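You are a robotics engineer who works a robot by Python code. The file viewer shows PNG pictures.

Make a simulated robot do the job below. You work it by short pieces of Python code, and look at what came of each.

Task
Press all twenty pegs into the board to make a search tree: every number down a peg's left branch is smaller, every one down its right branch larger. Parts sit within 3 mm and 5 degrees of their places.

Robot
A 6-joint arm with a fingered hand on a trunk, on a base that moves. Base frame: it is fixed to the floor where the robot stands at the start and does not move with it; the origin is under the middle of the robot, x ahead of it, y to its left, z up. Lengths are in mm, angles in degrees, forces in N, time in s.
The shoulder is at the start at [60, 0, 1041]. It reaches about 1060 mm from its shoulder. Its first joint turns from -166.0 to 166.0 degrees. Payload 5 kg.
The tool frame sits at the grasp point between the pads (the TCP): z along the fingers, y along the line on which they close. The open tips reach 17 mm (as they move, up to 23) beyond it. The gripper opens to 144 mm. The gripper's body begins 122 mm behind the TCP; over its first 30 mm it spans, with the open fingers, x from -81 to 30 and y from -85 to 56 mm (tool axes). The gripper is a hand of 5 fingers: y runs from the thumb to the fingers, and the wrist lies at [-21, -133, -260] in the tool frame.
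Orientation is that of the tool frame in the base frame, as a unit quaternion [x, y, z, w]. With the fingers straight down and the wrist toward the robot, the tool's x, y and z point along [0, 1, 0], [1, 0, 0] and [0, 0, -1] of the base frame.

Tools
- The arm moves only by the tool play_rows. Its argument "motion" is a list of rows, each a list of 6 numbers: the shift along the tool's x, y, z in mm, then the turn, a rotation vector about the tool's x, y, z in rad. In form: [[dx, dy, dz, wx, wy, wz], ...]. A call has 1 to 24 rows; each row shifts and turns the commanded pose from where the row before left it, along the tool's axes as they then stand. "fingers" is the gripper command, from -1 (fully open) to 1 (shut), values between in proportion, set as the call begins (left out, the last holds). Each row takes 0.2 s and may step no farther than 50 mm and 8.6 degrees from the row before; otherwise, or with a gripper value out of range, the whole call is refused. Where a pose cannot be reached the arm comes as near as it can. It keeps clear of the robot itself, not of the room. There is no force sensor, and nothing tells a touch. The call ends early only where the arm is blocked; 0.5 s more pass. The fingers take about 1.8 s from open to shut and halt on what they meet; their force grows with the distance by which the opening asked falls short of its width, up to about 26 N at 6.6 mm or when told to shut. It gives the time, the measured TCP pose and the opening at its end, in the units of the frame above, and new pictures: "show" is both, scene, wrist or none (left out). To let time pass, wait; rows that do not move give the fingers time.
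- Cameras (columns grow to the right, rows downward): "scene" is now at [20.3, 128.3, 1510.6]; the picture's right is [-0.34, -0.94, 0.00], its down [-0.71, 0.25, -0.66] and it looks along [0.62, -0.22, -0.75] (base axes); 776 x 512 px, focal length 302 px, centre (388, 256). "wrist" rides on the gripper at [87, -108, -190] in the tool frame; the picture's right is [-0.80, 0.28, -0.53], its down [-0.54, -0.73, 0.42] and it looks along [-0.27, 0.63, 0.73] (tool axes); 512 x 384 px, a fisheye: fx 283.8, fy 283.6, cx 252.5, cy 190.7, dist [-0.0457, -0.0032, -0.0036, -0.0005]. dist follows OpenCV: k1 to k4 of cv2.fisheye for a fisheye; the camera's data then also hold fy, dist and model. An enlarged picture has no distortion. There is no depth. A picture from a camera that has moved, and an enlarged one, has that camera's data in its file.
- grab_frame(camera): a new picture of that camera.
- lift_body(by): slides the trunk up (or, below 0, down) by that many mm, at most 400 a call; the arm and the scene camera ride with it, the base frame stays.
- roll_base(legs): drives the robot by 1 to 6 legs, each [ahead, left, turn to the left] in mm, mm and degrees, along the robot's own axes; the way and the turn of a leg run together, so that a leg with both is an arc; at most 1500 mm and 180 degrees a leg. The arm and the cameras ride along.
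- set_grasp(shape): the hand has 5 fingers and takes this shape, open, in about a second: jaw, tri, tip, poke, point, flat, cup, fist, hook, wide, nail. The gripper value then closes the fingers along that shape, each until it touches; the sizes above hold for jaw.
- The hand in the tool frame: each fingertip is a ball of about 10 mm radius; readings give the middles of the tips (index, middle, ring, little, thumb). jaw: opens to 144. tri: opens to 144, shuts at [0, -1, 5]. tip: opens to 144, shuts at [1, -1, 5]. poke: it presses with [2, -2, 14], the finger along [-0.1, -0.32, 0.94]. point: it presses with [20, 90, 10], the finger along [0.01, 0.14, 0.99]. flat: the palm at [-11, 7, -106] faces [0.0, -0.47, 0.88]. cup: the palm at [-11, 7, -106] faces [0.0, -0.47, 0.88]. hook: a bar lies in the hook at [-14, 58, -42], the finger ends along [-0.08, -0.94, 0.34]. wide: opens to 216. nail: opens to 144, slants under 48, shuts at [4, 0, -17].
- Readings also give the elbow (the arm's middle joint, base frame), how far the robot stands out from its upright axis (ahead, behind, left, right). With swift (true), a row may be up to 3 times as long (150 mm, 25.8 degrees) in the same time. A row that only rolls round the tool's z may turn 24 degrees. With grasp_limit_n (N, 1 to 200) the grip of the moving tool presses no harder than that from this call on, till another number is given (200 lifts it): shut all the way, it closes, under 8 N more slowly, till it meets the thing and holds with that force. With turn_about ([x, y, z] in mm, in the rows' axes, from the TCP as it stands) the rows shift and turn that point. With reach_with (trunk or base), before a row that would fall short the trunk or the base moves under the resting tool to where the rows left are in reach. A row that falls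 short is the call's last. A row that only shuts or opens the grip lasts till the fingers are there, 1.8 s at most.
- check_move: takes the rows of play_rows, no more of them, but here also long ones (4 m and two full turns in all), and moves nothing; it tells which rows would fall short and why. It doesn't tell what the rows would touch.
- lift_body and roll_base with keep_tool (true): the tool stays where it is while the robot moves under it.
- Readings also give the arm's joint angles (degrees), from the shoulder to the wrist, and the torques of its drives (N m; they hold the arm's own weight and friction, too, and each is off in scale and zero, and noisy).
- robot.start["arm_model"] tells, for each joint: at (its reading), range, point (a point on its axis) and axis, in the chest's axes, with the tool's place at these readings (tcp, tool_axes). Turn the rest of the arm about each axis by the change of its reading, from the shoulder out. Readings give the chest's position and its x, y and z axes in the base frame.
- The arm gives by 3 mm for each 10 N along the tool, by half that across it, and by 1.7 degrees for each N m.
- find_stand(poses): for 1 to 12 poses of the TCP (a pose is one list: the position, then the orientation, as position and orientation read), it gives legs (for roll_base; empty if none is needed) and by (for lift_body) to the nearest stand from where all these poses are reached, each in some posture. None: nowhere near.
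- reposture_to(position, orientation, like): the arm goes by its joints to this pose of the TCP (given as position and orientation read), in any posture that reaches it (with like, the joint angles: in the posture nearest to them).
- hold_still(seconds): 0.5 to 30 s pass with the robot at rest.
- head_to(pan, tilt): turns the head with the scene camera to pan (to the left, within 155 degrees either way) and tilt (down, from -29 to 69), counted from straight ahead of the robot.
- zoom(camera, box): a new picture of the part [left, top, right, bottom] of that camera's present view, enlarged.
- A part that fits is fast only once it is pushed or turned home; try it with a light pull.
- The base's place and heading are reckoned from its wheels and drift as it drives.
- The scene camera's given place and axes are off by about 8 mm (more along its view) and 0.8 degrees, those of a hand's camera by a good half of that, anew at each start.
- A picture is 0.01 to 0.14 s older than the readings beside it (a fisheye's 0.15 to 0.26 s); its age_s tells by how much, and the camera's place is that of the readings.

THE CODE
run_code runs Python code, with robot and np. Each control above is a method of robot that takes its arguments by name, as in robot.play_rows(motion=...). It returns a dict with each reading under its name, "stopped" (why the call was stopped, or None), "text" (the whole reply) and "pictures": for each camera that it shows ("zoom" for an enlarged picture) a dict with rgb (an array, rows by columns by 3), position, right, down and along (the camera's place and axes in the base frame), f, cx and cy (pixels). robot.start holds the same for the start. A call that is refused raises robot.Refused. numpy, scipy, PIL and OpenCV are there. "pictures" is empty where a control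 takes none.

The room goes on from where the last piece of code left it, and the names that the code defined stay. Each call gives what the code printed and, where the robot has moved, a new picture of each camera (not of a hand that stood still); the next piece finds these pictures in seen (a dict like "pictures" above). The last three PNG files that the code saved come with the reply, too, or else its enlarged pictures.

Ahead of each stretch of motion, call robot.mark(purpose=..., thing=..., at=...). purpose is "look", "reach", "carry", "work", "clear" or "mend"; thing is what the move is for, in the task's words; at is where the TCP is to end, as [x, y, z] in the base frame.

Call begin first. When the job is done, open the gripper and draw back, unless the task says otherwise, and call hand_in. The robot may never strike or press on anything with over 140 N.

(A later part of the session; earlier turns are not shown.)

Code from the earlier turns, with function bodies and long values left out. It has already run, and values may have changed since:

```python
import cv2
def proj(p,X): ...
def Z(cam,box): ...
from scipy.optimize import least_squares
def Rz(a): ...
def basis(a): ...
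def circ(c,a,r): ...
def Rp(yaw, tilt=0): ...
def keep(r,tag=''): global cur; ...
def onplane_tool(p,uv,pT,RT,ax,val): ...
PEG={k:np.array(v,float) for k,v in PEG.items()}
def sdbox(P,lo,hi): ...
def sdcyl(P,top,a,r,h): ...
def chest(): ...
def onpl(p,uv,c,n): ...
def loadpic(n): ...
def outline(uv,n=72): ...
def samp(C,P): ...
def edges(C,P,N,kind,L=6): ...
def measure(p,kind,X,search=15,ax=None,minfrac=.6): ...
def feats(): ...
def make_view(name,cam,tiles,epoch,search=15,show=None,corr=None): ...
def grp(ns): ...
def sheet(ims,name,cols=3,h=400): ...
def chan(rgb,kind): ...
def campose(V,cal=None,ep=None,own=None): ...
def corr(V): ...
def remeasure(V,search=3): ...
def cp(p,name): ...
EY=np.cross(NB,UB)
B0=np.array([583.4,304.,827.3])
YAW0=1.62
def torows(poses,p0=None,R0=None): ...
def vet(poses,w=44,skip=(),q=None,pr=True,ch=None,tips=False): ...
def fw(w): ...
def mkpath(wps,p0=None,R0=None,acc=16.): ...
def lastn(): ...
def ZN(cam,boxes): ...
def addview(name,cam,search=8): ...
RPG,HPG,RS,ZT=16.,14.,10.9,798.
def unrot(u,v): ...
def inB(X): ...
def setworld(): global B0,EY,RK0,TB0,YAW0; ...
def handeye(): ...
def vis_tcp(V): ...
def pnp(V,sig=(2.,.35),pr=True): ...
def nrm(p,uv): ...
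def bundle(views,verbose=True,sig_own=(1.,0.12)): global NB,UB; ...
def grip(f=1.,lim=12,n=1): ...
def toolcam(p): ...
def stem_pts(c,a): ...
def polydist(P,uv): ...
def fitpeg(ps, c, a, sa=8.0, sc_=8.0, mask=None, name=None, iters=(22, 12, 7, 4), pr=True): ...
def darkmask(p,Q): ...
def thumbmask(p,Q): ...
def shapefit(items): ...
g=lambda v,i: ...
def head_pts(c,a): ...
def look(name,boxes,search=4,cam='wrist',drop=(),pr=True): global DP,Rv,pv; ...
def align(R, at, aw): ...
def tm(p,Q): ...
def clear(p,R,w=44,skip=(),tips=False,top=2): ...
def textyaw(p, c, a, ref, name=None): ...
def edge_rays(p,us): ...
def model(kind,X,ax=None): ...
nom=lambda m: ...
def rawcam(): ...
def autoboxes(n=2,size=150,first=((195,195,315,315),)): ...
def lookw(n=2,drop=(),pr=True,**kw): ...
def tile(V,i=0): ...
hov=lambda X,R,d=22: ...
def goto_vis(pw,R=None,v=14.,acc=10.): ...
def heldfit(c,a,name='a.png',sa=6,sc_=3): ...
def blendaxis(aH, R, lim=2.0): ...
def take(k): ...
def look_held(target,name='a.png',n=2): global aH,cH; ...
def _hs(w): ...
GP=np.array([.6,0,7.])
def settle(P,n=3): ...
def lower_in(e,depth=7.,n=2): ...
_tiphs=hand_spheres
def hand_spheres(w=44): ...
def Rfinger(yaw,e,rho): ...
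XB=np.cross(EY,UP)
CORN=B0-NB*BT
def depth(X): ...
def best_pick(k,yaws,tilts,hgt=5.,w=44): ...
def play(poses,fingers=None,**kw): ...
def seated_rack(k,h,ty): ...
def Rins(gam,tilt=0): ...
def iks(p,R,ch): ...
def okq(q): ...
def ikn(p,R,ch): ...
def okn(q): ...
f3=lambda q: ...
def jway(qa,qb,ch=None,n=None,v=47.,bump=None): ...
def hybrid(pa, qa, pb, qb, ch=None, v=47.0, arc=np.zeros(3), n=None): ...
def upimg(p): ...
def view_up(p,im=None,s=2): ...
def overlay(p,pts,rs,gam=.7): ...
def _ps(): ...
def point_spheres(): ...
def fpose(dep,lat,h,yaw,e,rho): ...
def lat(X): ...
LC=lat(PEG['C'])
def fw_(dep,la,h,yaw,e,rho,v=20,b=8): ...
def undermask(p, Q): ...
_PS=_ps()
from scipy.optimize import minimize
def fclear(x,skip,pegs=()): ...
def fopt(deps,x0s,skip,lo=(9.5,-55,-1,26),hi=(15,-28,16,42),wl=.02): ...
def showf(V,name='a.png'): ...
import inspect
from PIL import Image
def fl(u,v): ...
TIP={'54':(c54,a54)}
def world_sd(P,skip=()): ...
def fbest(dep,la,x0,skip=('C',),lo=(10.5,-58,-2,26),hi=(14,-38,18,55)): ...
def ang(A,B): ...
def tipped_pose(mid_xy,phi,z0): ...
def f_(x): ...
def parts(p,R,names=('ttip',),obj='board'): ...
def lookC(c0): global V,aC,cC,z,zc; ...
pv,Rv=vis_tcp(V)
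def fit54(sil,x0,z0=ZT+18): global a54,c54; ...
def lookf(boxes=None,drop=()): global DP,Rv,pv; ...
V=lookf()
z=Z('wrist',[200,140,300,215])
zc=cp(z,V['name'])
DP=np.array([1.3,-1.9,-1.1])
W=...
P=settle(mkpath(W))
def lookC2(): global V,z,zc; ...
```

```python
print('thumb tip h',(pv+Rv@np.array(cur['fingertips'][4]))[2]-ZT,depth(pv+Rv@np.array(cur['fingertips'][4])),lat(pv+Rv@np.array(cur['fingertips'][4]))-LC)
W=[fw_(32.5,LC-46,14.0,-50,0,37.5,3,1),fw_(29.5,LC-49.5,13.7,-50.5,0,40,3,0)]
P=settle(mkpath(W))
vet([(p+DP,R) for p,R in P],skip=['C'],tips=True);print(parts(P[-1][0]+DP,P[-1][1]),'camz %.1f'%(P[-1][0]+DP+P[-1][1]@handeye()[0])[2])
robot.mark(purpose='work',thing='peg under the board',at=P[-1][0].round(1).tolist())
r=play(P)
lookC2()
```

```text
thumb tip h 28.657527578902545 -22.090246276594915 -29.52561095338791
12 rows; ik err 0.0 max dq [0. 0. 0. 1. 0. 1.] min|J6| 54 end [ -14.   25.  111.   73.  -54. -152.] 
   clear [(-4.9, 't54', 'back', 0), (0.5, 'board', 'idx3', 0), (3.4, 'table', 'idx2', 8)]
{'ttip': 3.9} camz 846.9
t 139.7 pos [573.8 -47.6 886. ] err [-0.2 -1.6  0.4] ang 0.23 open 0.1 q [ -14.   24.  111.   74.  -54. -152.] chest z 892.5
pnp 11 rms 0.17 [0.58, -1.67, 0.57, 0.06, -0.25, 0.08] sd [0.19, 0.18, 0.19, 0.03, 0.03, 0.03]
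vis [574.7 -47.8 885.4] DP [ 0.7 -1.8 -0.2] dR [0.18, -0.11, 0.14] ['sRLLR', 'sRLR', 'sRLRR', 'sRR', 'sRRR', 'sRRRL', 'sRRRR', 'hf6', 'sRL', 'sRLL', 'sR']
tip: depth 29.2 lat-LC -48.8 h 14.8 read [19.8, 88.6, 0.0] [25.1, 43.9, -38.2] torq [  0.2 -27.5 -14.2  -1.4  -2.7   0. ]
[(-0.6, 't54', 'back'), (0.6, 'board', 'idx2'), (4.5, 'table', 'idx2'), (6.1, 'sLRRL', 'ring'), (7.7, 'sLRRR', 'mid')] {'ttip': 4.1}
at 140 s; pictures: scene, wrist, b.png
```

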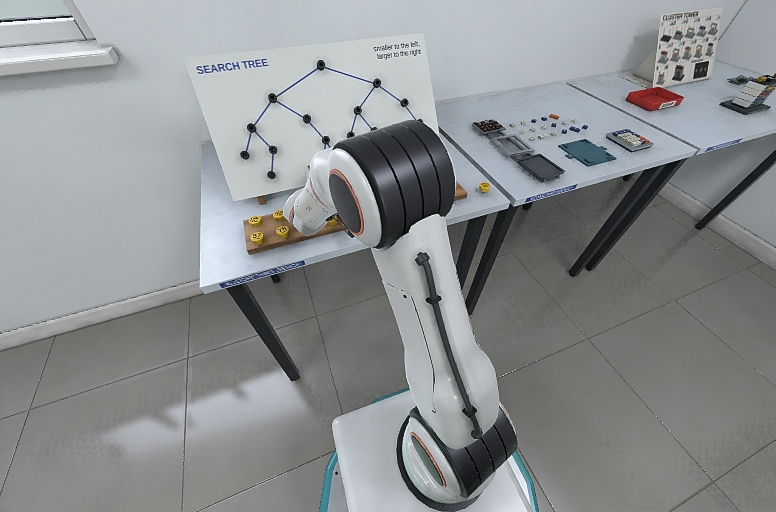

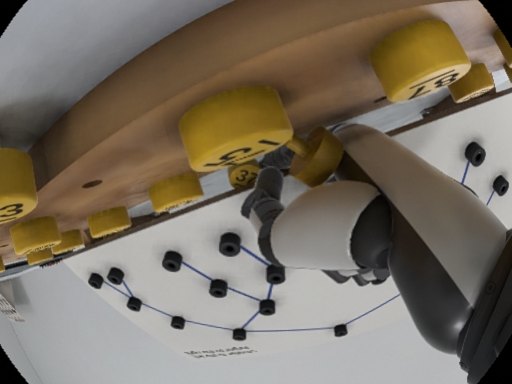

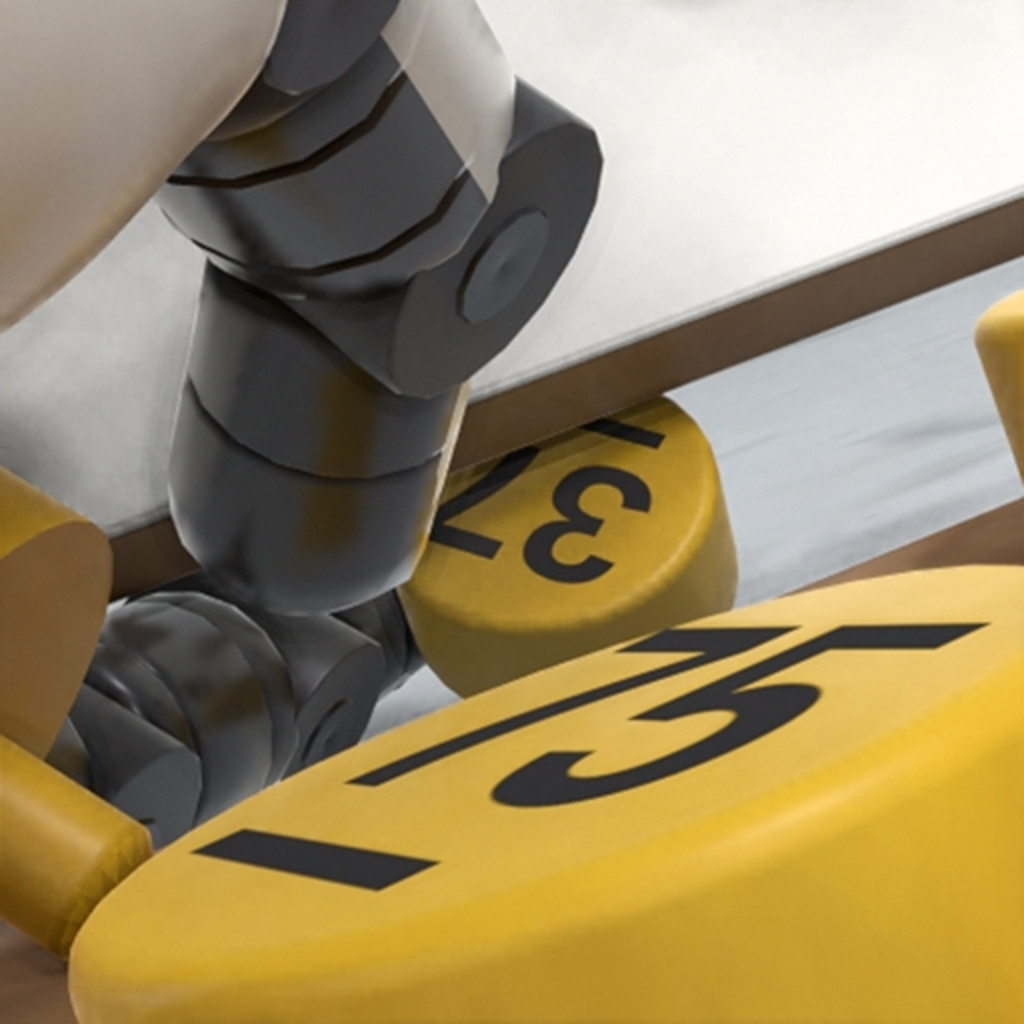

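```python
z3=Z('wrist',[220,152,270,196]);z3c=cp(z3,V['name'])
Image.fromarray(np.clip(z3['rgb'][::-1,::-1]*1.3,0,255).astype(np.uint8)).resize((1024,1024),Image.BICUBIC).save('b.png')
# face rim points picked in the last picture
rimp=np.array([fl(*q) for q in [(668,398),(700,425),(717,465),(712,515),(680,565),(630,603),(570,628),(510,635),(455,622),(420,598)]])
silp=np.array([fl(*q) for q in [(730,520),(738,570),(735,603),(410,630),(430,668),(455,692)]])
def mk(x):
    a=np.array([np.sin(x[3])*np.cos(x[4]),np.sin(x[3])*np.sin(x[4]),np.cos(x[3])]);return np.array(x[:3]),a
def f_(x):
    c,a=mk(x);low=min(head_pts(c,a)[:,2].min(),stem_pts(c,a)[:,2].min())
    return np.r_[polydist(rimp,proj(zc,circ(c-.4*a,a,15.5))),polydist(silp,proj(zc,head_pts(c,a))),(low-ZT)*5]
s_=least_squares(f_,[597,-42,821,.7,np.pi]);cC,aC=mk(s_.x);print(cC,aC.round(3),np.degrees(s_.x[3:]),s_.fun.round(1))
ft=cC-26*aC
print('face depth %.1f lat %.1f h %.1f; foot depth %.1f lat %.1f'%(depth(cC),lat(cC)-LC,cC[2]-ZT,depth(ft),lat(ft)-LC),'rim low',head_pts(cC,aC)[:,2].min()-ZT,'stem low',stem_pts(cC,aC)[:,2].min()-ZT)
K=np.array([CORN+EY*l for l in np.linspace(LC-100,LC-30,141)]);print('corner gap',sdcyl(K,cC,aC,15.9,14).min())
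im=z['rgb'].copy()
for q in proj(zc,np.vstack([circ(cC-.4*aC,aC,15.5),circ(cC-14*aC,aC,15.9),circ(cC-26*aC,aC,4)]))[::2]:cv2.circle(im,(int(q[0]),int(q[1])),1,(255,0,0),-1)
Image.fromarray(im[::-1,::-1]).resize((1024,1024),Image.BICUBIC).save('a.png')
S_,nm_=hand_spheres();Pw=S_[:,:3]@Rv.T+pv;dd=np.minimum(sdcyl(Pw,cC,aC,15.9,14),sdcyl(Pw,cC,aC,4,26))-S_[:,3];print([(nm_[i],i,round(dd[i],1)) for i in np.argsort(dd)[:6]])
```

```text
[596.8 -37.9 821.2] [-0.7  0.1  0.7] [ 43.8 169.4] [-1.1  0.8  1.4  0.8 -0.6 -1.4 -0.2  1.1  1.  -0.2 -0.2 -0.6 -0.1  0.7 -0.3 -0.9  0.1]
face depth -3.8 lat -59.8 h 21.1; foot depth 13.8 lat -63.7 rim low 0.0164653595152231 stem low 0.17357187081961456
corner gap -1.3355792774761943
[('tip', np.int64(2), np.float64(3.0)), ('tip', np.int64(1), np.float64(3.0)), ('tip', np.int64(0), np.float64(4.8)), ('tip', np.int64(3), np.float64(4.9)), ('idx2', np.int64(4), np.float64(4.9)), ('idx2', np.int64(5), np.float64(6.8))]
at 140 s; pictures: b.png, a.png
```

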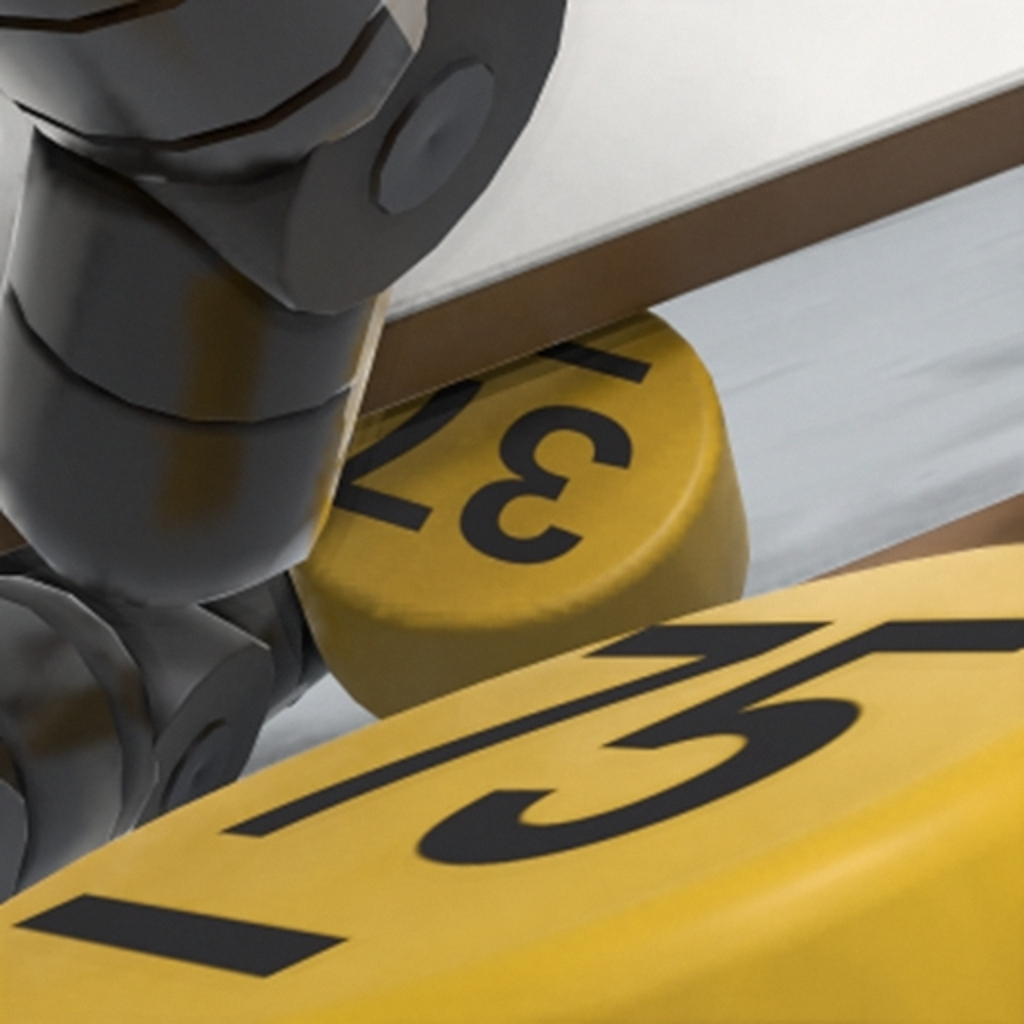

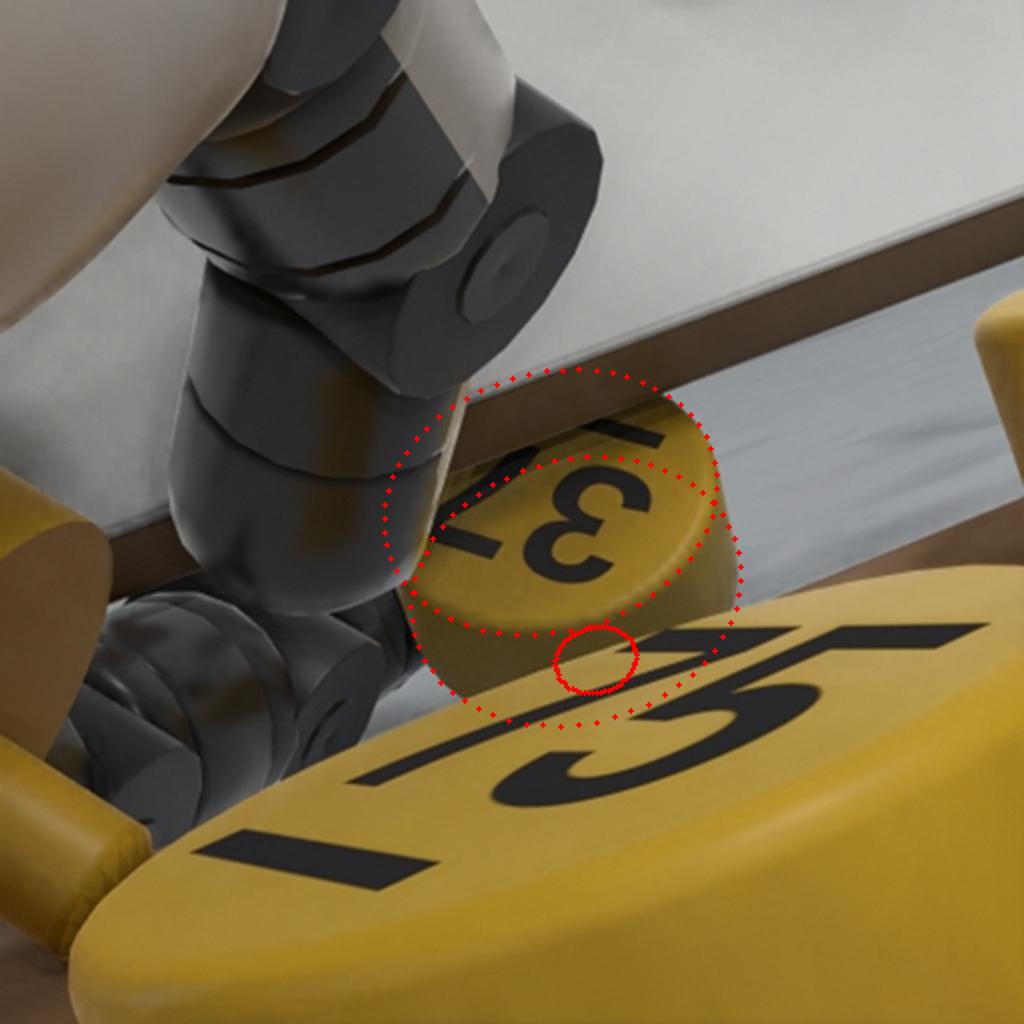

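```python
cC=cC+XB*1.3;TIP['37']=(cC,aC)
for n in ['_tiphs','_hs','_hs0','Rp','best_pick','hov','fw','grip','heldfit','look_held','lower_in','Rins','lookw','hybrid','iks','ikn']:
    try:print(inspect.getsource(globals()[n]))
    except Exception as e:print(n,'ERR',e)
S_,nm_=_tiphs(44);print([(n,s.round(0).tolist()) for n,s in zip(nm_,S_)])
```

```text
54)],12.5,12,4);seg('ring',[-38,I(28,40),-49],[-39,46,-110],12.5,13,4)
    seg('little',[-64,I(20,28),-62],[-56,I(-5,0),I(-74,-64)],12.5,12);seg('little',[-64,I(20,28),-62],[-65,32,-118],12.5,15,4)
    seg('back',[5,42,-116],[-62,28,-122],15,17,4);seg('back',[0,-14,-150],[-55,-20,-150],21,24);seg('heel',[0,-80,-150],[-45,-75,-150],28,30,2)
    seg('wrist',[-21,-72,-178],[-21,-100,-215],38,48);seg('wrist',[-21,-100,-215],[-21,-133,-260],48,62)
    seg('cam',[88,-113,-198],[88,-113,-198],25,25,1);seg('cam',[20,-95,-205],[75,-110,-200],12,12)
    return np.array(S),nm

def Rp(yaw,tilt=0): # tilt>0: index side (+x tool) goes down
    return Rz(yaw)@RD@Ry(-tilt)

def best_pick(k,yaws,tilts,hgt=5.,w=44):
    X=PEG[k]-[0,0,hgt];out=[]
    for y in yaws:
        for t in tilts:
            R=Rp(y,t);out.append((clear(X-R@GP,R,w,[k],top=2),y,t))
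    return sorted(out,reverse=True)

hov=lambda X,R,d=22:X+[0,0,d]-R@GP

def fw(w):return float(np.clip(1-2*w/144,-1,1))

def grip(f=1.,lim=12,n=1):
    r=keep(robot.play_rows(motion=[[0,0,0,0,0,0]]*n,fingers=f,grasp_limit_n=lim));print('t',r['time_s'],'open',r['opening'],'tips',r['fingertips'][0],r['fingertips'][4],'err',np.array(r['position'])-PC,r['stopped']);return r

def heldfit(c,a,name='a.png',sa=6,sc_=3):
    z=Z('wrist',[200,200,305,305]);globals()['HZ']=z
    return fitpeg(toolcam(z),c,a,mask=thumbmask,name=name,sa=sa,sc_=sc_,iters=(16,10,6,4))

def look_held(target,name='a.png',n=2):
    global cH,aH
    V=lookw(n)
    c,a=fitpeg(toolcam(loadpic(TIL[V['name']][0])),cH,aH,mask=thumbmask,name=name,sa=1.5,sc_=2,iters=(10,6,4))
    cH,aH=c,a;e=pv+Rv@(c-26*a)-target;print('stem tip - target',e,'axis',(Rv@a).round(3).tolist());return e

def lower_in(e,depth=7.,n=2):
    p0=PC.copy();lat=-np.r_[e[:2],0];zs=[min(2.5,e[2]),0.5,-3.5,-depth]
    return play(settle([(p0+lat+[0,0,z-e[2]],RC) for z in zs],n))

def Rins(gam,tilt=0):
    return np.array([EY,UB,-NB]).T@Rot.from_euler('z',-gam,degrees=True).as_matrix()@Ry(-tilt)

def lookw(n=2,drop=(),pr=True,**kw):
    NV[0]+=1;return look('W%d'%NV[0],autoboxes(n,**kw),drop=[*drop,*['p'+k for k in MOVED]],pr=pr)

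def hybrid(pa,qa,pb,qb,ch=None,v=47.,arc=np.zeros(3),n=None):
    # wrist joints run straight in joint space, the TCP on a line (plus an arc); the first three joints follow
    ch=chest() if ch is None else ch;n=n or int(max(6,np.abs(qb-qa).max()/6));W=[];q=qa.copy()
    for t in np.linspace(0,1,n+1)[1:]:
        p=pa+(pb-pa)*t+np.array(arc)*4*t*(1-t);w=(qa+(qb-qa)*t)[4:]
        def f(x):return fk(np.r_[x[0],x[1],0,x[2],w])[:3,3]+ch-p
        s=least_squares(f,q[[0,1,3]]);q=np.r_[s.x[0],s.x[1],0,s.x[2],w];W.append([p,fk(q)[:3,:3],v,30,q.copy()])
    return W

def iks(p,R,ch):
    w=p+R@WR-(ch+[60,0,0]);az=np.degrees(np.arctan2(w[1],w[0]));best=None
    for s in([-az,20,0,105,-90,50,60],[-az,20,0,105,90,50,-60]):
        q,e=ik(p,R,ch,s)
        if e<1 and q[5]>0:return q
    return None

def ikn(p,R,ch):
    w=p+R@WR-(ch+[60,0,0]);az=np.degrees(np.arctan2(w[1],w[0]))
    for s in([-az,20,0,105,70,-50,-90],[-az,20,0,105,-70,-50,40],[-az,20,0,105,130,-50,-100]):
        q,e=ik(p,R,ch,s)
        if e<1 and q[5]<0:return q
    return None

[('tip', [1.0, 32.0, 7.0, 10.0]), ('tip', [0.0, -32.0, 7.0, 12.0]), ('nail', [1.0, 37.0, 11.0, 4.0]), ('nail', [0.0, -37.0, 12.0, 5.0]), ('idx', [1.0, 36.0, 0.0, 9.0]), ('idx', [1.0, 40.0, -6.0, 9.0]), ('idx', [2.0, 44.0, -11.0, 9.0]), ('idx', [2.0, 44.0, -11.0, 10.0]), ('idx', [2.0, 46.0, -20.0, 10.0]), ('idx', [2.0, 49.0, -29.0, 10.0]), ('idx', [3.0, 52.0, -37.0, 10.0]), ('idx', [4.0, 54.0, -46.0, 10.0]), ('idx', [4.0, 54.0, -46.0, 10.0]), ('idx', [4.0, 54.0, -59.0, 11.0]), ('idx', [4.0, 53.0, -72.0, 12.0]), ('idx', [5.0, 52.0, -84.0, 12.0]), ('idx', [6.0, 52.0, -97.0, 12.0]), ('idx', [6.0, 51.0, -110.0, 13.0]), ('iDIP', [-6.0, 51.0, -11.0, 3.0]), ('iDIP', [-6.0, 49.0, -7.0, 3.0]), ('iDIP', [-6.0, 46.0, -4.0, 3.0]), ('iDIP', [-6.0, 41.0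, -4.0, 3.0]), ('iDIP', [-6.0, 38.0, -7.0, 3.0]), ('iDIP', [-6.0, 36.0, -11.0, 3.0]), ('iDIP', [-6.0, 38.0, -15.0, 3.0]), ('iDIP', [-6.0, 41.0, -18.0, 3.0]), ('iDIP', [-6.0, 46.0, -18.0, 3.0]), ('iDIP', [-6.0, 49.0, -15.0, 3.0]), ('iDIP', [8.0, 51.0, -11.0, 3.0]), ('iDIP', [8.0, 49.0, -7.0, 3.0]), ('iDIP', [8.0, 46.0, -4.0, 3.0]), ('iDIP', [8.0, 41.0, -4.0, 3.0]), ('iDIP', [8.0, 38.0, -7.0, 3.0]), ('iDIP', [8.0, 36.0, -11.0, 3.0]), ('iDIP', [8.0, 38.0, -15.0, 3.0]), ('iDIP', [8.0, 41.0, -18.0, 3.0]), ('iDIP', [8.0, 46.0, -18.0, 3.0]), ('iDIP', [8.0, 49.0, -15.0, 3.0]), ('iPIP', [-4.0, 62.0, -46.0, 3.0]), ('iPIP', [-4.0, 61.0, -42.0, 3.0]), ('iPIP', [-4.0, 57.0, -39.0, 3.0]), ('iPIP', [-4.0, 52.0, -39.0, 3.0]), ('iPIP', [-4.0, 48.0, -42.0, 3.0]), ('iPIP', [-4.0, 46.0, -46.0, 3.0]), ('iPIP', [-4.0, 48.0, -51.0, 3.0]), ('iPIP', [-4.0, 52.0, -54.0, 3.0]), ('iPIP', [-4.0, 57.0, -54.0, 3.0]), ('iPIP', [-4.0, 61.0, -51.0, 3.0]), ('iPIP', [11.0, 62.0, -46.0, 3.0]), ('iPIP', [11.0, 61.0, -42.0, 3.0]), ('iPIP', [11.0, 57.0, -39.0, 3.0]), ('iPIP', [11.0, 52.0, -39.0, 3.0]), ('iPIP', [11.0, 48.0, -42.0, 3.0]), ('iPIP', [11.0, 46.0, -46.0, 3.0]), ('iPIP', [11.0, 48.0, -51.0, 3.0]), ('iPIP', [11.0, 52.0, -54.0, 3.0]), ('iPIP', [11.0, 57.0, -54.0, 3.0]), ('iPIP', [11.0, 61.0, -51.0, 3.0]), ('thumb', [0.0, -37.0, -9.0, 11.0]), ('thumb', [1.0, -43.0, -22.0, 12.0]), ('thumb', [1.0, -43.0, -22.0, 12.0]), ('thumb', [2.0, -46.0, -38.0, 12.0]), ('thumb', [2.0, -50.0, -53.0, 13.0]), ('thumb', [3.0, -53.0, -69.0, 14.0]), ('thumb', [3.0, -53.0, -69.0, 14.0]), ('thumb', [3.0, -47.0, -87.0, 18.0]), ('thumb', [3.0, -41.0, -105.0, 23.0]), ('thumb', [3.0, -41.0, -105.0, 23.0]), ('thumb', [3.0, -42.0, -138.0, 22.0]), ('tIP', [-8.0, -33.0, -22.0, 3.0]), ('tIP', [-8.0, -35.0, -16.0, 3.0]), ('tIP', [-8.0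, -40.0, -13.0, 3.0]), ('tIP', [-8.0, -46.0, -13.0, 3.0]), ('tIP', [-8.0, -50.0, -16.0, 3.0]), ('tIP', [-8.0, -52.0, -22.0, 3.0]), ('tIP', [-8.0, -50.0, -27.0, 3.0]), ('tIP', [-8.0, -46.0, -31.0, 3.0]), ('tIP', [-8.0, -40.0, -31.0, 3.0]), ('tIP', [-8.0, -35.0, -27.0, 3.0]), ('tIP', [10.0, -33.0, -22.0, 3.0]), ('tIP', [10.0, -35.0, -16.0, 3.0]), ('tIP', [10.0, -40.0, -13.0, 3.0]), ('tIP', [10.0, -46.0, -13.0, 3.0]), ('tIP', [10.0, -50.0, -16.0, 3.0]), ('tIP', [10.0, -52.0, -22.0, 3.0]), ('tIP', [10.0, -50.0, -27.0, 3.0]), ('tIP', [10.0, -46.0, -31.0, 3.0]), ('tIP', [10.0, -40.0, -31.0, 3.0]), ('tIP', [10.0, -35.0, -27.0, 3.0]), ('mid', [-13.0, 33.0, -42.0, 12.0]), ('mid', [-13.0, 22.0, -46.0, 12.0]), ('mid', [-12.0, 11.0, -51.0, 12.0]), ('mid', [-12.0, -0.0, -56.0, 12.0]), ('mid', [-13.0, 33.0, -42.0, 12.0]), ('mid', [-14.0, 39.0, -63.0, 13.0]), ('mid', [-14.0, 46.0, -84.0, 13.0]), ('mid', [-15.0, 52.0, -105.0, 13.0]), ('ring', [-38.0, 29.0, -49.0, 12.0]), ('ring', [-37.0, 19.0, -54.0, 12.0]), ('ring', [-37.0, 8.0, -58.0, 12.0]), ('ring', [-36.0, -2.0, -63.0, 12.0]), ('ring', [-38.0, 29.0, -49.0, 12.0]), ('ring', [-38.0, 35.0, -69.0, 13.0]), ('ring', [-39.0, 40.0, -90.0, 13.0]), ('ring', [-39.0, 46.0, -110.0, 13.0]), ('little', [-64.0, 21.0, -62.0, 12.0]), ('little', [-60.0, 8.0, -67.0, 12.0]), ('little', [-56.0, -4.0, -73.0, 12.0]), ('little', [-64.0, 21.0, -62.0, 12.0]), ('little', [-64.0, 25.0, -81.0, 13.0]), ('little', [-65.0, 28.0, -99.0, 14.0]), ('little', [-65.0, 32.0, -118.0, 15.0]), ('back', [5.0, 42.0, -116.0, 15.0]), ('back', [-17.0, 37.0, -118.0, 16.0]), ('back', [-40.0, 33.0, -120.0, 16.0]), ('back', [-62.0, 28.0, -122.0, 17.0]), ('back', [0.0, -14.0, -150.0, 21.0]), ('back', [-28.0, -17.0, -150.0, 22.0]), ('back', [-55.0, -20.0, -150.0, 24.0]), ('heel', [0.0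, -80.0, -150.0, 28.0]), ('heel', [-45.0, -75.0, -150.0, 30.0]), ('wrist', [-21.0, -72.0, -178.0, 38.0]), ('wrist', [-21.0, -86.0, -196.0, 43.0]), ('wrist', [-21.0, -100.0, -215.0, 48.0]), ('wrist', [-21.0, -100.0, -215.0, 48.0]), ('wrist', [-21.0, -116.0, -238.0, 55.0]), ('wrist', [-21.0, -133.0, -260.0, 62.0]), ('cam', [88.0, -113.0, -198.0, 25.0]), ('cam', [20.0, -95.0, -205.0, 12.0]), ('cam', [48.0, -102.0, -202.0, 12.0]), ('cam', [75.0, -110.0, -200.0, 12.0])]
at 140 s; pictures: none, as the robot has not moved
```

```python
SHAPE='tip'
def Rfront(tilt,yaw=90,roll=0):return Rp(yaw+YAW0,tilt)@Rz(roll)
def ppose(dep,la,h,tilt,yaw=90,roll=0):
    X=CORN+XB*dep+EY*la;X[2]=ZT+h;R=Rfront(tilt,yaw,roll);return X-R@GP,R
for tilt in(58,62,65):
    for h in(11.5,13,14.5):
        for dep in(-6,-3,0):
            p,R=ppose(dep,LC-60,h,tilt)
            print(tilt,h,dep,parts(p,R,('tip','idx','iDIP','thumb','tIP','mid','ring','little')))
    print('   ',clear(p,R,32,top=7,tips=True,skip=['37','54']))
p,R=ppose(-3,LC-60,13,62);print(iks(p,R,chest()),ikn(p,R,chest()))
SHAPE='point'
```

```text
58 11.5 -6 {'tip': 2.5, 'idx': 6.3, 'iDIP': 6.3, 'thumb': 4.7, 'tIP': 6.2, 'mid': 21.7, 'ring': 30.3, 'little': 44.6}
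58 11.5 -3 {'tip': 1.6, 'idx': 4.6, 'iDIP': 4.6, 'thumb': 3.0, 'tIP': 3.6, 'mid': 19.1, 'ring': 27.8, 'little': 42.2}
58 11.5 0 {'tip': 1.3, 'idx': 2.9, 'iDIP': 2.9, 'thumb': 1.3, 'tIP': 1.3, 'mid': 16.6, 'ring': 25.4, 'little': 39.7}
58 13 -6 {'tip': 1.1, 'idx': 5.1, 'iDIP': 5.1, 'thumb': 3.5, 'tIP': 5.8, 'mid': 22.4, 'ring': 31.1, 'little': 45.5}
58 13 -3 {'tip': 0.1, 'idx': 3.4, 'iDIP': 3.4, 'thumb': 1.8, 'tIP': 2.9, 'mid': 19.9, 'ring': 28.7, 'little': 43.0}
58 13 0 {'tip': -0.2, 'idx': 1.7, 'iDIP': 1.6, 'thumb': 0.0, 'tIP': 0.2, 'mid': 17.4, 'ring': 26.2, 'little': 40.6}
58 14.5 -6 {'tip': -0.2, 'idx': 3.9, 'iDIP': 3.8, 'thumb': 2.4, 'tIP': 5.5, 'mid': 23.2, 'ring': 32.0, 'little': 46.3}
58 14.5 -3 {'tip': -1.3, 'idx': 2.1, 'iDIP': 2.1, 'thumb': 0.5, 'tIP': 2.6, 'mid': 20.7, 'ring': 29.5, 'little': 43.9}
58 14.5 0 {'tip': -1.7, 'idx': 0.4, 'iDIP': 0.4, 'thumb': -1.2, 'tIP': -0.4, 'mid': 18.3, 'ring': 27.1, 'little': 41.4}
    [(-1.6, 'board', 'tip'), (2.8, 'table', 'tip'), (13.0, 'rack', 'cam'), (15.5, 'sLRRR', 'ring'), (17.3, '45', 'cam'), (18.2, '72', 'thumb'), (20.9, '74', 'thumb')]
62 11.5 -6 {'tip': 2.5, 'idx': 6.8, 'iDIP': 7.1, 'thumb': 5.8, 'tIP': 7.7, 'mid': 22.9, 'ring': 32.6, 'little': 48.7}
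62 11.5 -3 {'tip': 1.6, 'idx': 5.1, 'iDIP': 5.4, 'thumb': 4.1, 'tIP': 5.1, 'mid': 20.2, 'ring': 30.2, 'little': 46.2}
62 11.5 0 {'tip': 1.3, 'idx': 3.4, 'iDIP': 3.7, 'thumb': 2.4, 'tIP': 2.8, 'mid': 17.5, 'ring': 27.7, 'little': 43.8}
62 13 -6 {'tip': 1.2, 'idx': 5.6, 'iDIP': 5.9, 'thumb': 4.6, 'tIP': 7.2, 'mid': 23.5, 'ring': 33.5, 'little': 49.5}
62 13 -3 {'tip': 0.1, 'idx': 3.9, 'iDIP': 4.2, 'thumb': 2.8, 'tIP': 4.3, 'mid': 20.8, 'ring': 31.0, 'little': 47.1}
62 13 0 {'tip': -0.2, 'idx': 2.1, 'iDIP': 2.5, 'thumb': 1.1, 'tIP': 1.7, 'mid': 18.2, 'ring': 28.6, 'little': 44.6}
62 14.5 -6 {'tip': -0.2, 'idx': 4.3, 'iDIP': 4.7, 'thumb': 3.5, 'tIP': 6.8, 'mid': 24.2, 'ring': 34.3, 'little': 50.4}
62 14.5 -3 {'tip': -1.3, 'idx': 2.6, 'iDIP': 3.0, 'thumb': 1.6, 'tIP': 3.9, 'mid': 21.5, 'ring': 31.9, 'little': 47.9}
62 14.5 0 {'tip': -1.7, 'idx': 0.9, 'iDIP': 1.2, 'thumb': -0.1, 'tIP': 1.0, 'mid': 19.0, 'ring': 29.4, 'little': 45.5}
    [(-1.6, 'board', 'tip'), (2.8, 'table', 'tip'), (3.5, 'rack', 'cam'), (10.8, '45', 'cam'), (11.2, '72', 'thumb'), (15.3, '74', 'thumb'), (19.4, 'sLRRR', 'ring')]
65 11.5 -6 {'tip': 2.5, 'idx': 7.2, 'iDIP': 7.8, 'thumb': 6.6, 'tIP': 8.8, 'mid': 23.9, 'ring': 34.2, 'little': 51.5}
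65 11.5 -3 {'tip': 1.6, 'idx': 5.4, 'iDIP': 6.0, 'thumb': 4.9, 'tIP': 6.2, 'mid': 21.0, 'ring': 31.7, 'little': 49.0}
65 11.5 0 {'tip': 1.3, 'idx': 3.8, 'iDIP': 4.3, 'thumb': 3.2, 'tIP': 3.9, 'mid': 18.2, 'ring': 29.3, 'little': 46.6}
65 13 -6 {'tip': 1.2, 'idx': 5.9, 'iDIP': 6.5, 'thumb': 5.4, 'tIP': 8.2, 'mid': 24.4, 'ring': 35.0, 'little': 52.4}
65 13 -3 {'tip': 0.1, 'idx': 4.2, 'iDIP': 4.8, 'thumb': 3.7, 'tIP': 5.4, 'mid': 21.6, 'ring': 32.6, 'little': 49.9}
65 13 0 {'tip': -0.2, 'idx': 2.5, 'iDIP': 3.1, 'thumb': 1.9, 'tIP': 2.9, 'mid': 18.9, 'ring': 30.1, 'little': 47.4}
65 14.5 -6 {'tip': -0.2, 'idx': 4.7, 'iDIP': 5.3, 'thumb': 4.3, 'tIP': 7.8, 'mid': 24.9, 'ring': 35.9, 'little': 53.2}
65 14.5 -3 {'tip': -1.3, 'idx': 3.0, 'iDIP': 3.6, 'thumb': 2.4, 'tIP': 4.9, 'mid': 22.2, 'ring': 33.4, 'little': 50.8}
65 14.5 0 {'tip': -1.7, 'idx': 1.3, 'iDIP': 1.9, 'thumb': 0.7, 'tIP': 2.1, 'mid': 19.5, 'ring': 31.0, 'little': 48.3}
    [(-3.1, 'table', 'cam'), (-1.6, 'board', 'tip'), (-0.1, 'rack', 'cam'), (6.0, '72', 'thumb'), (9.8, '45', 'cam'), (11.4, '74', 'thumb'), (20.2, '63', 'cam')]
None [ 19.1  28.8   0.   99.9 -73.8 -63.9   2.4]
at 140 s; pictures: none, as the robot has not moved
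```

```python
z2=Z('wrist',[270,100,400,200])
z2t=toolcam(z2);S_,nm_=point_spheres()
im=z2['rgb'].copy();im=cv2.resize(im,None,fx=2,fy=2,interpolation=cv2.INTER_CUBIC)
def drawsph(im,cam,s,col):
    d=s[:3]-cam['position'];e1,e2,_=basis(d/np.linalg.norm(d))
    for q in proj(cam,np.array([s[:3]+s[3]*(np.cos(t)*e1+np.sin(t)*e2) for t in np.linspace(0,6.28,90)])):cv2.circle(im,(int(2*q[0]),int(2*q[1])),1,col,-1)
for s,n in zip(S_,nm_):
    if n in('back',) and s[0]>-10 or n=='idx3' and s[2]<-95:drawsph(im,z2t,s,(255,0,0))
for s in [[13,36,-118,14],[13,20,-130,14],[13,2,-141,14],[13,-16,-152,14]]:drawsph(im,z2t,np.array(s,float),(0,255,0))
Image.fromarray(im[::-1,::-1]).save('a.png')
Image.fromarray(z2['rgb'][::-1,::-1]).resize((1024,1024),Image.BICUBIC).save('b.png')
print(PEG['D'],depth(PEG['D']),lat(PEG['D'])-LC,[(k,PEG[k].round(0).tolist()) for k in('72','74','32','27','63','24','45','53')])
```

```text
[ 639.4 -254.4  826.1] 31.397113439216554 -277.62436499710844 [('72', [494.0, -55.0, 832.0]), ('74', [496.0, -118.0, 832.0]), ('32', [498.0, -181.0, 832.0]), ('27', [500.0, -244.0, 832.0]), ('63', [430.0, -121.0, 832.0]), ('24', [434.0, -247.0, 832.0]), ('45', [371.0, -208.0, 826.0]), ('53', [381.0, -60.0, 826.0])]
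at 140 s; pictures: a.png, b.png
```

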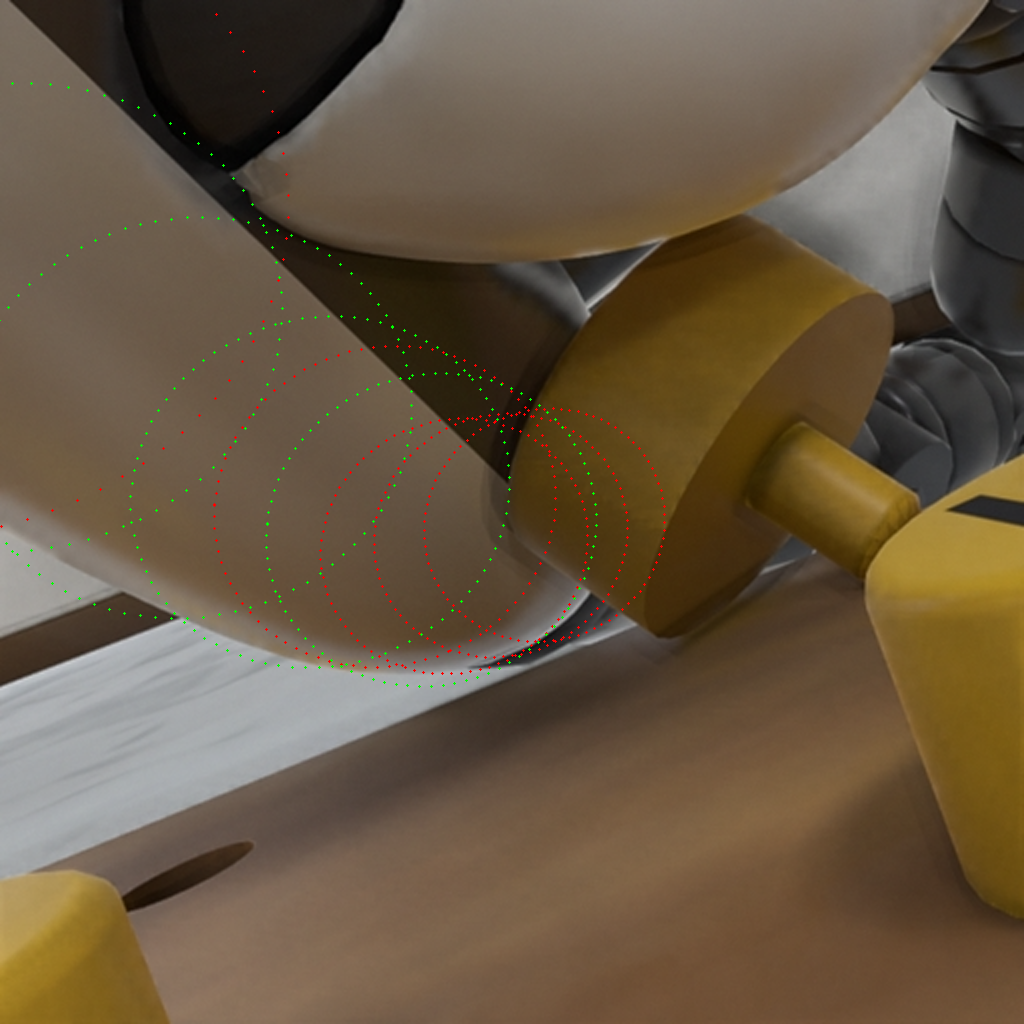

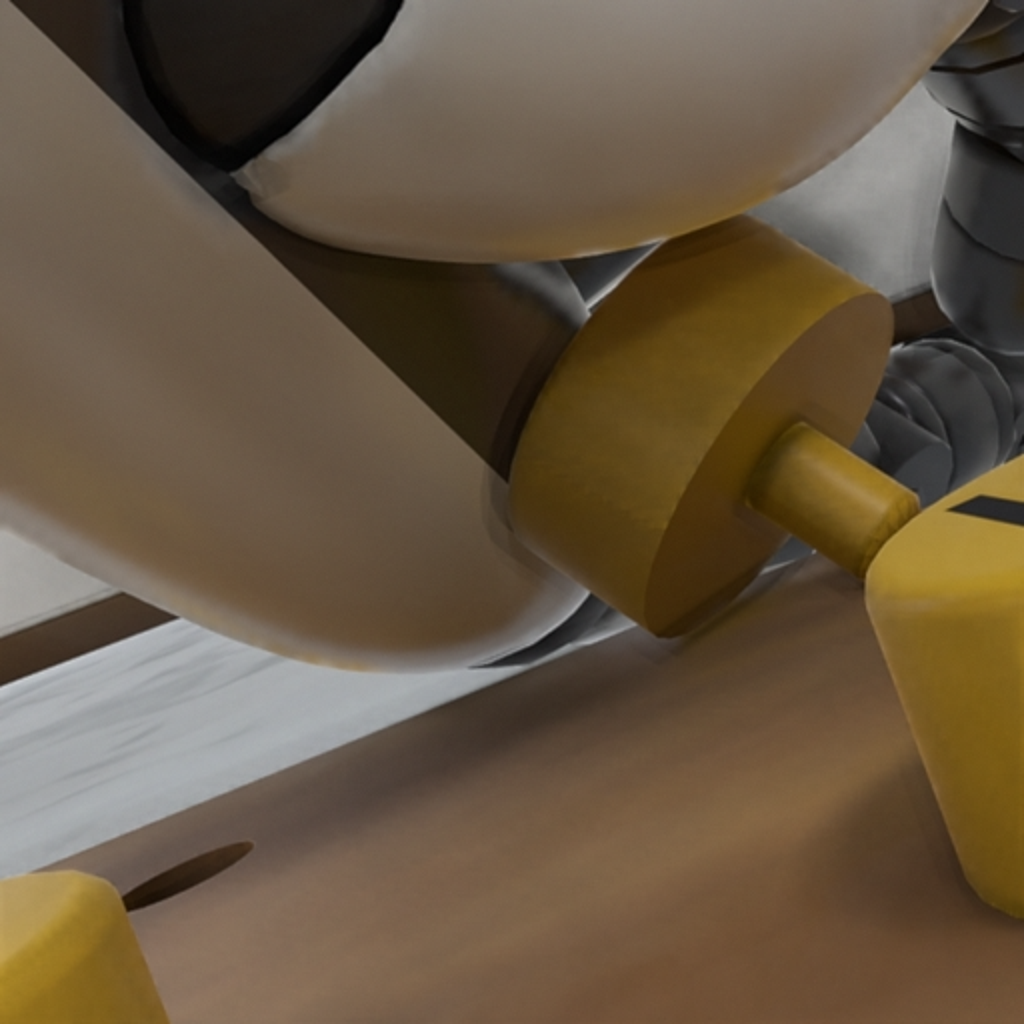

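```python
S_,nm_=_PS
_PS=(np.vstack([S_,[[12.5,35,-118,14],[13,20,-130,14],[13,2,-141,14],[13,-16,-152,14],[12,10,-118,13]]]),list(nm_)+['side']*5)
fit54([(745,215),(810,255),(880,295),(892,330),(885,380),(770,560),(700,625),(665,637),(580,580),(520,530),(510,480),(540,390),(590,310),(660,242)],[503,35,1.0])
LD=lat(PEG['D']);print('wall lat - LD',lat(B0)-583-LD)
print(lat(B0)-LC,depth(B0))
for dep,dl in [(-4,29),(4,29),(12,29),(20,29),(28,29),(36,28),(36,23),(28,23),(18,23),(32,15),(20,15),(10,15),(0,15),(-8,15)]:
    x0=np.array([12.5,-42,max(0,12-.35*(dep+4)),37])
    def f(x):
        c=fclear([dep,LD+dl,*x],['D']);return np.log(np.exp(-c*1.2).sum())/1.2+np.sum(np.array([.05,.002,.004,.004])*(x-x0)**2)
    s=min([minimize(f,x0+[0,dy,0,0],method='Powell',bounds=[(11,14),(-62,-15),(-2,18),(28,50)],options=dict(xtol=.2,ftol=1e-2,maxfev=140)) for dy in(-10,8)],key=lambda s:s.fun)
    p,R=fpose(dep,LD+dl,*s.x);print(dep,dl,s.x.round(1),clear(p,R,skip=['D'],top=4,tips=True))
```

```text
[501.3  26.7] 54.57898162286176 [-2.2 -3.3 -2.3 -0.5  2.3  0.1  1.   1.4 -0.1 -1.8 -1.4 -0.8 -0.1 -1.2]
rim contact [505.3  32.1 818.1] rack coords [ 105.4 -259.9  818.1]
stem contact [  94.7 -273.7  818.1]
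[(0.6, 'board', 'idx2'), (1.8, 't37', 'tip'), (2.9, 't54', 'side'), (3.9, 'rack', 'side'), (4.5, 'table', 'idx2'), (6.1, 'sLRRL', 'ring')]
wall lat - LD -17.697401572618332
287.6782334302732 -9.829413950822673
-4 29 [ 13.1 -44.1  14.   37.5] [(3.6, 'board', 'tip'), (3.6, 'table', 'tip'), (8.4, '32', 'idx3'), (15.1, 'rack', 'idx3')]
4 29 [ 12.3 -42.4  10.3  40. ] [(2.5, 'board', 'tip'), (2.8, 'table', 'tip'), (5.6, '32', 'idx3'), (11.3, 'rack', 'idx3')]
12 29 [ 12.1 -48.9   4.1  41.6] [(2.4, 'board', 'idx2'), (2.6, 'table', 'tip'), (5.9, 'rack', 'idx3'), (6.2, '74', 'side')]
20 29 [ 12.2 -46.6   2.4  45.5] [(2.3, 'board', 'idx2'), (2.7, 'table', 'tip'), (5.1, 'rack', 'side'), (6.2, '32', 'side')]
28 29 [ 12.  -48.3   1.9  42.8] [(2.1, 'board', 'idx2'), (2.5, 'table', 'tip'), (4.6, 'rack', 'side'), (6.0, 'sRLRR', 'ring')]
36 28 [ 13.4 -51.2   0.8  36.1] [(-1.1, 'board', 'ttip'), (1.4, '74', 'side'), (2.5, '45', 'cam'), (3.6, 'sRLRR', 'ring')]
36 23 [ 11.4 -25.2   4.   36.8] [(-1.6, 'board', 'ttip'), (0.6, '32', 'back'), (1.9, 'table', 'tip'), (3.5, 'rack', 'idx3')]
28 23 [ 12.3 -51.1   1.   42.2] [(2.4, 'board', 'idx2'), (2.8, 'table', 'tip'), (4.8, 'rack', 'side'), (6.0, 'sRLRR', 'ring')]
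18 23 [ 12.1 -49.1   2.7  44.8] [(2.3, 'board', 'idx2'), (2.6, 'table', 'tip'), (5.5, 'rack', 'side'), (5.9, '32', 'side')]
32 15 [ 12.3 -53.    0.6  38.9] [(1.5, 'board', 'ttip'), (2.6, 'table', 'idx2'), (4.6, '45', 'cam'), (5.2, 'sRLRR', 'ring')]
20 15 [ 12.3 -56.1   1.2  43.1] [(2.5, 'board', 'idx2'), (2.8, 'table', 'tip'), (5.5, 'rack', 'side'), (6.2, '74', 'side')]
10 15 [ 12.2 -54.7   3.5  41.5] [(2.6, 'board', 'tip'), (2.7, 'table', 'tip'), (6.1, 'rack', 'side'), (6.6, '32', 'side')]
0 15 [ 12.5 -48.4  11.2  38.3] [(3.0, 'board', 'tip'), (3.0, 'table', 'tip'), (6.7, '32', 'idx3'), (13.9, 'rack', 'idx3')]
-8 15 [ 14.  -46.   15.7  37.2] [(4.5, 'table', 'tip'), (4.6, 'board', 'tip'), (9.2, '32', 'idx3'), (16.1, '27', 'ttip')]
at 140 s; pictures: b.png
```

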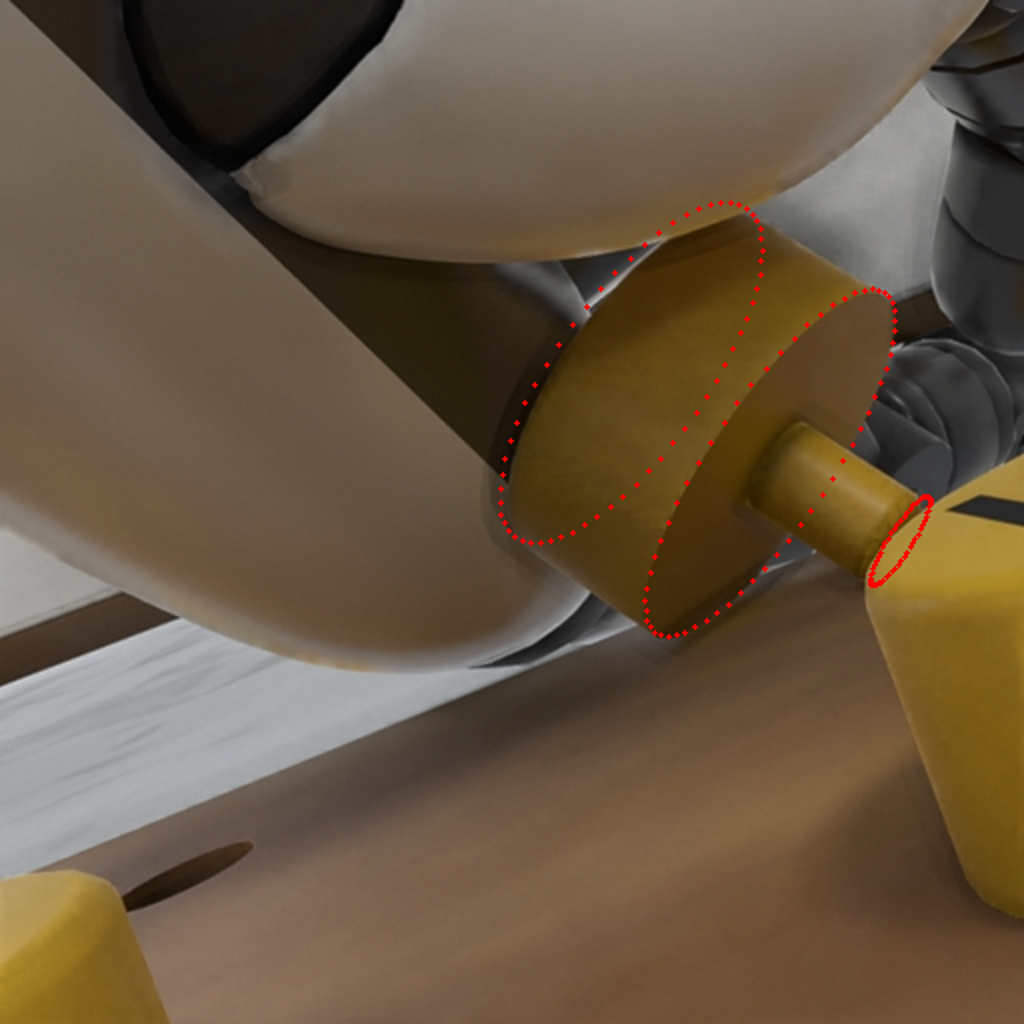

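```python
def fb(dep,la,x0,skip=(),bounds=[(11,15),(-62,-15),(-2,22),(28,52)],wy=.004,L=LC):
    x0=np.array(x0,float)
    def f(x):
        c=fclear([dep,la,*x],skip);return np.log(np.exp(-np.minimum(c,12)*1.2).sum())/1.2+np.sum(np.array([.05,wy,.004,.004])*(x-x0)**2)
    s=minimize(f,x0,method='Powell',bounds=bounds,options=dict(xtol=.2,ftol=1e-2,maxfev=160))
    p,R=fpose(dep,la,*s.x);print(dep,round(la-L,1),s.x.round(1),clear(p,R,skip=skip,top=4,tips=True));return [dep,la,*s.x]
x=[13.5,-50.5,0.5,40];OUT=[]
for dep,dl in[(25,-40),(18,-30),(10,-21),(2,-14),(-6,-9)]:
    o=fb(dep,LC+dl,x,wy=.02);OUT.append(o);x=np.array(o[2:])+[0,0,3,0]
x=[14,-46,15,39];IN=[]
for dep,dl in[(-8,33),(0,31.5),(8,31),(16,30),(24,29.5),(33,28.5)]:
    o=fb(dep,LD+dl,x,wy=.02,L=LD);IN.append(o);x=np.array(o[2:])+[0,0,-3,0]
```

```text
25 -40.0 [ 12.5 -52.2   1.6  40.1] [(1.8, 'board', 'idx2'), (3.0, 'table', 'tip'), (4.2, 't37', 'tip'), (4.3, 'rack', 'side')]
18 -30.0 [ 12.1 -52.2   2.4  44.2] [(2.3, 'board', 'idx2'), (2.6, 'table', 'tip'), (5.1, 'rack', 'side'), (6.6, 'sLRRL', 'ring')]
10 -21.0 [ 12.4 -52.    2.5  46.5] [(2.8, 'board', 'tip'), (2.9, 'table', 'tip'), (6.2, 'rack', 'side'), (11.3, 't54', 'thumb')]
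2 -14.0 [ 12.5 -51.9   5.2  47.2] [(3.0, 'table', 'tip'), (3.1, 'board', 'tip'), (7.2, 'rack', 'idx3'), (10.3, 't54', 'thumb')]
-6 -9.0 [ 13.5 -51.9   9.   47.9] [(4.0, 'board', 'tip'), (4.0, 'table', 'tip'), (9.1, 't54', 'ttip'), (12.1, 'rack', 'idx3')]
-8 33.0 [ 14.1 -46.   15.1  39. ] [(4.5, 'board', 'tip'), (4.6, 'table', 'tip'), (12.0, '32', 'idx3'), (16.7, 'rack', 'idx3')]
0 31.5 [ 12.8 -45.8   9.8  40.2] [(2.9, 'board', 'tip'), (3.3, 'table', 'tip'), (7.3, '32', 'side'), (10.9, 'rack', 'idx3')]
8 31.0 [ 12.2 -48.    5.4  42.9] [(2.6, 'board', 'tip'), (2.7, 'table', 'tip'), (6.2, '32', 'side'), (6.6, 'rack', 'idx3')]
16 30.0 [ 12.2 -47.4   2.7  46.6] [(2.6, 'board', 'idx2'), (2.7, 'table', 'tip'), (5.9, '74', 'side'), (6.0, 'rack', 'idx3')]
24 29.5 [ 12.4 -45.7   1.5  48.4] [(2.3, 'board', 'idx2'), (2.9, 'table', 'tip'), (4.6, 'rack', 'side'), (4.9, 'D', 'tip')]
33 28.5 [ 12.7 -45.8   0.7  42.5] [(0.6, 'board', 'ttip'), (3.0, 'D', 'tip'), (3.1, 'table', 'idx2'), (3.5, 'rack', 'side')]
at 140 s; pictures: none, as the robot has not moved
```

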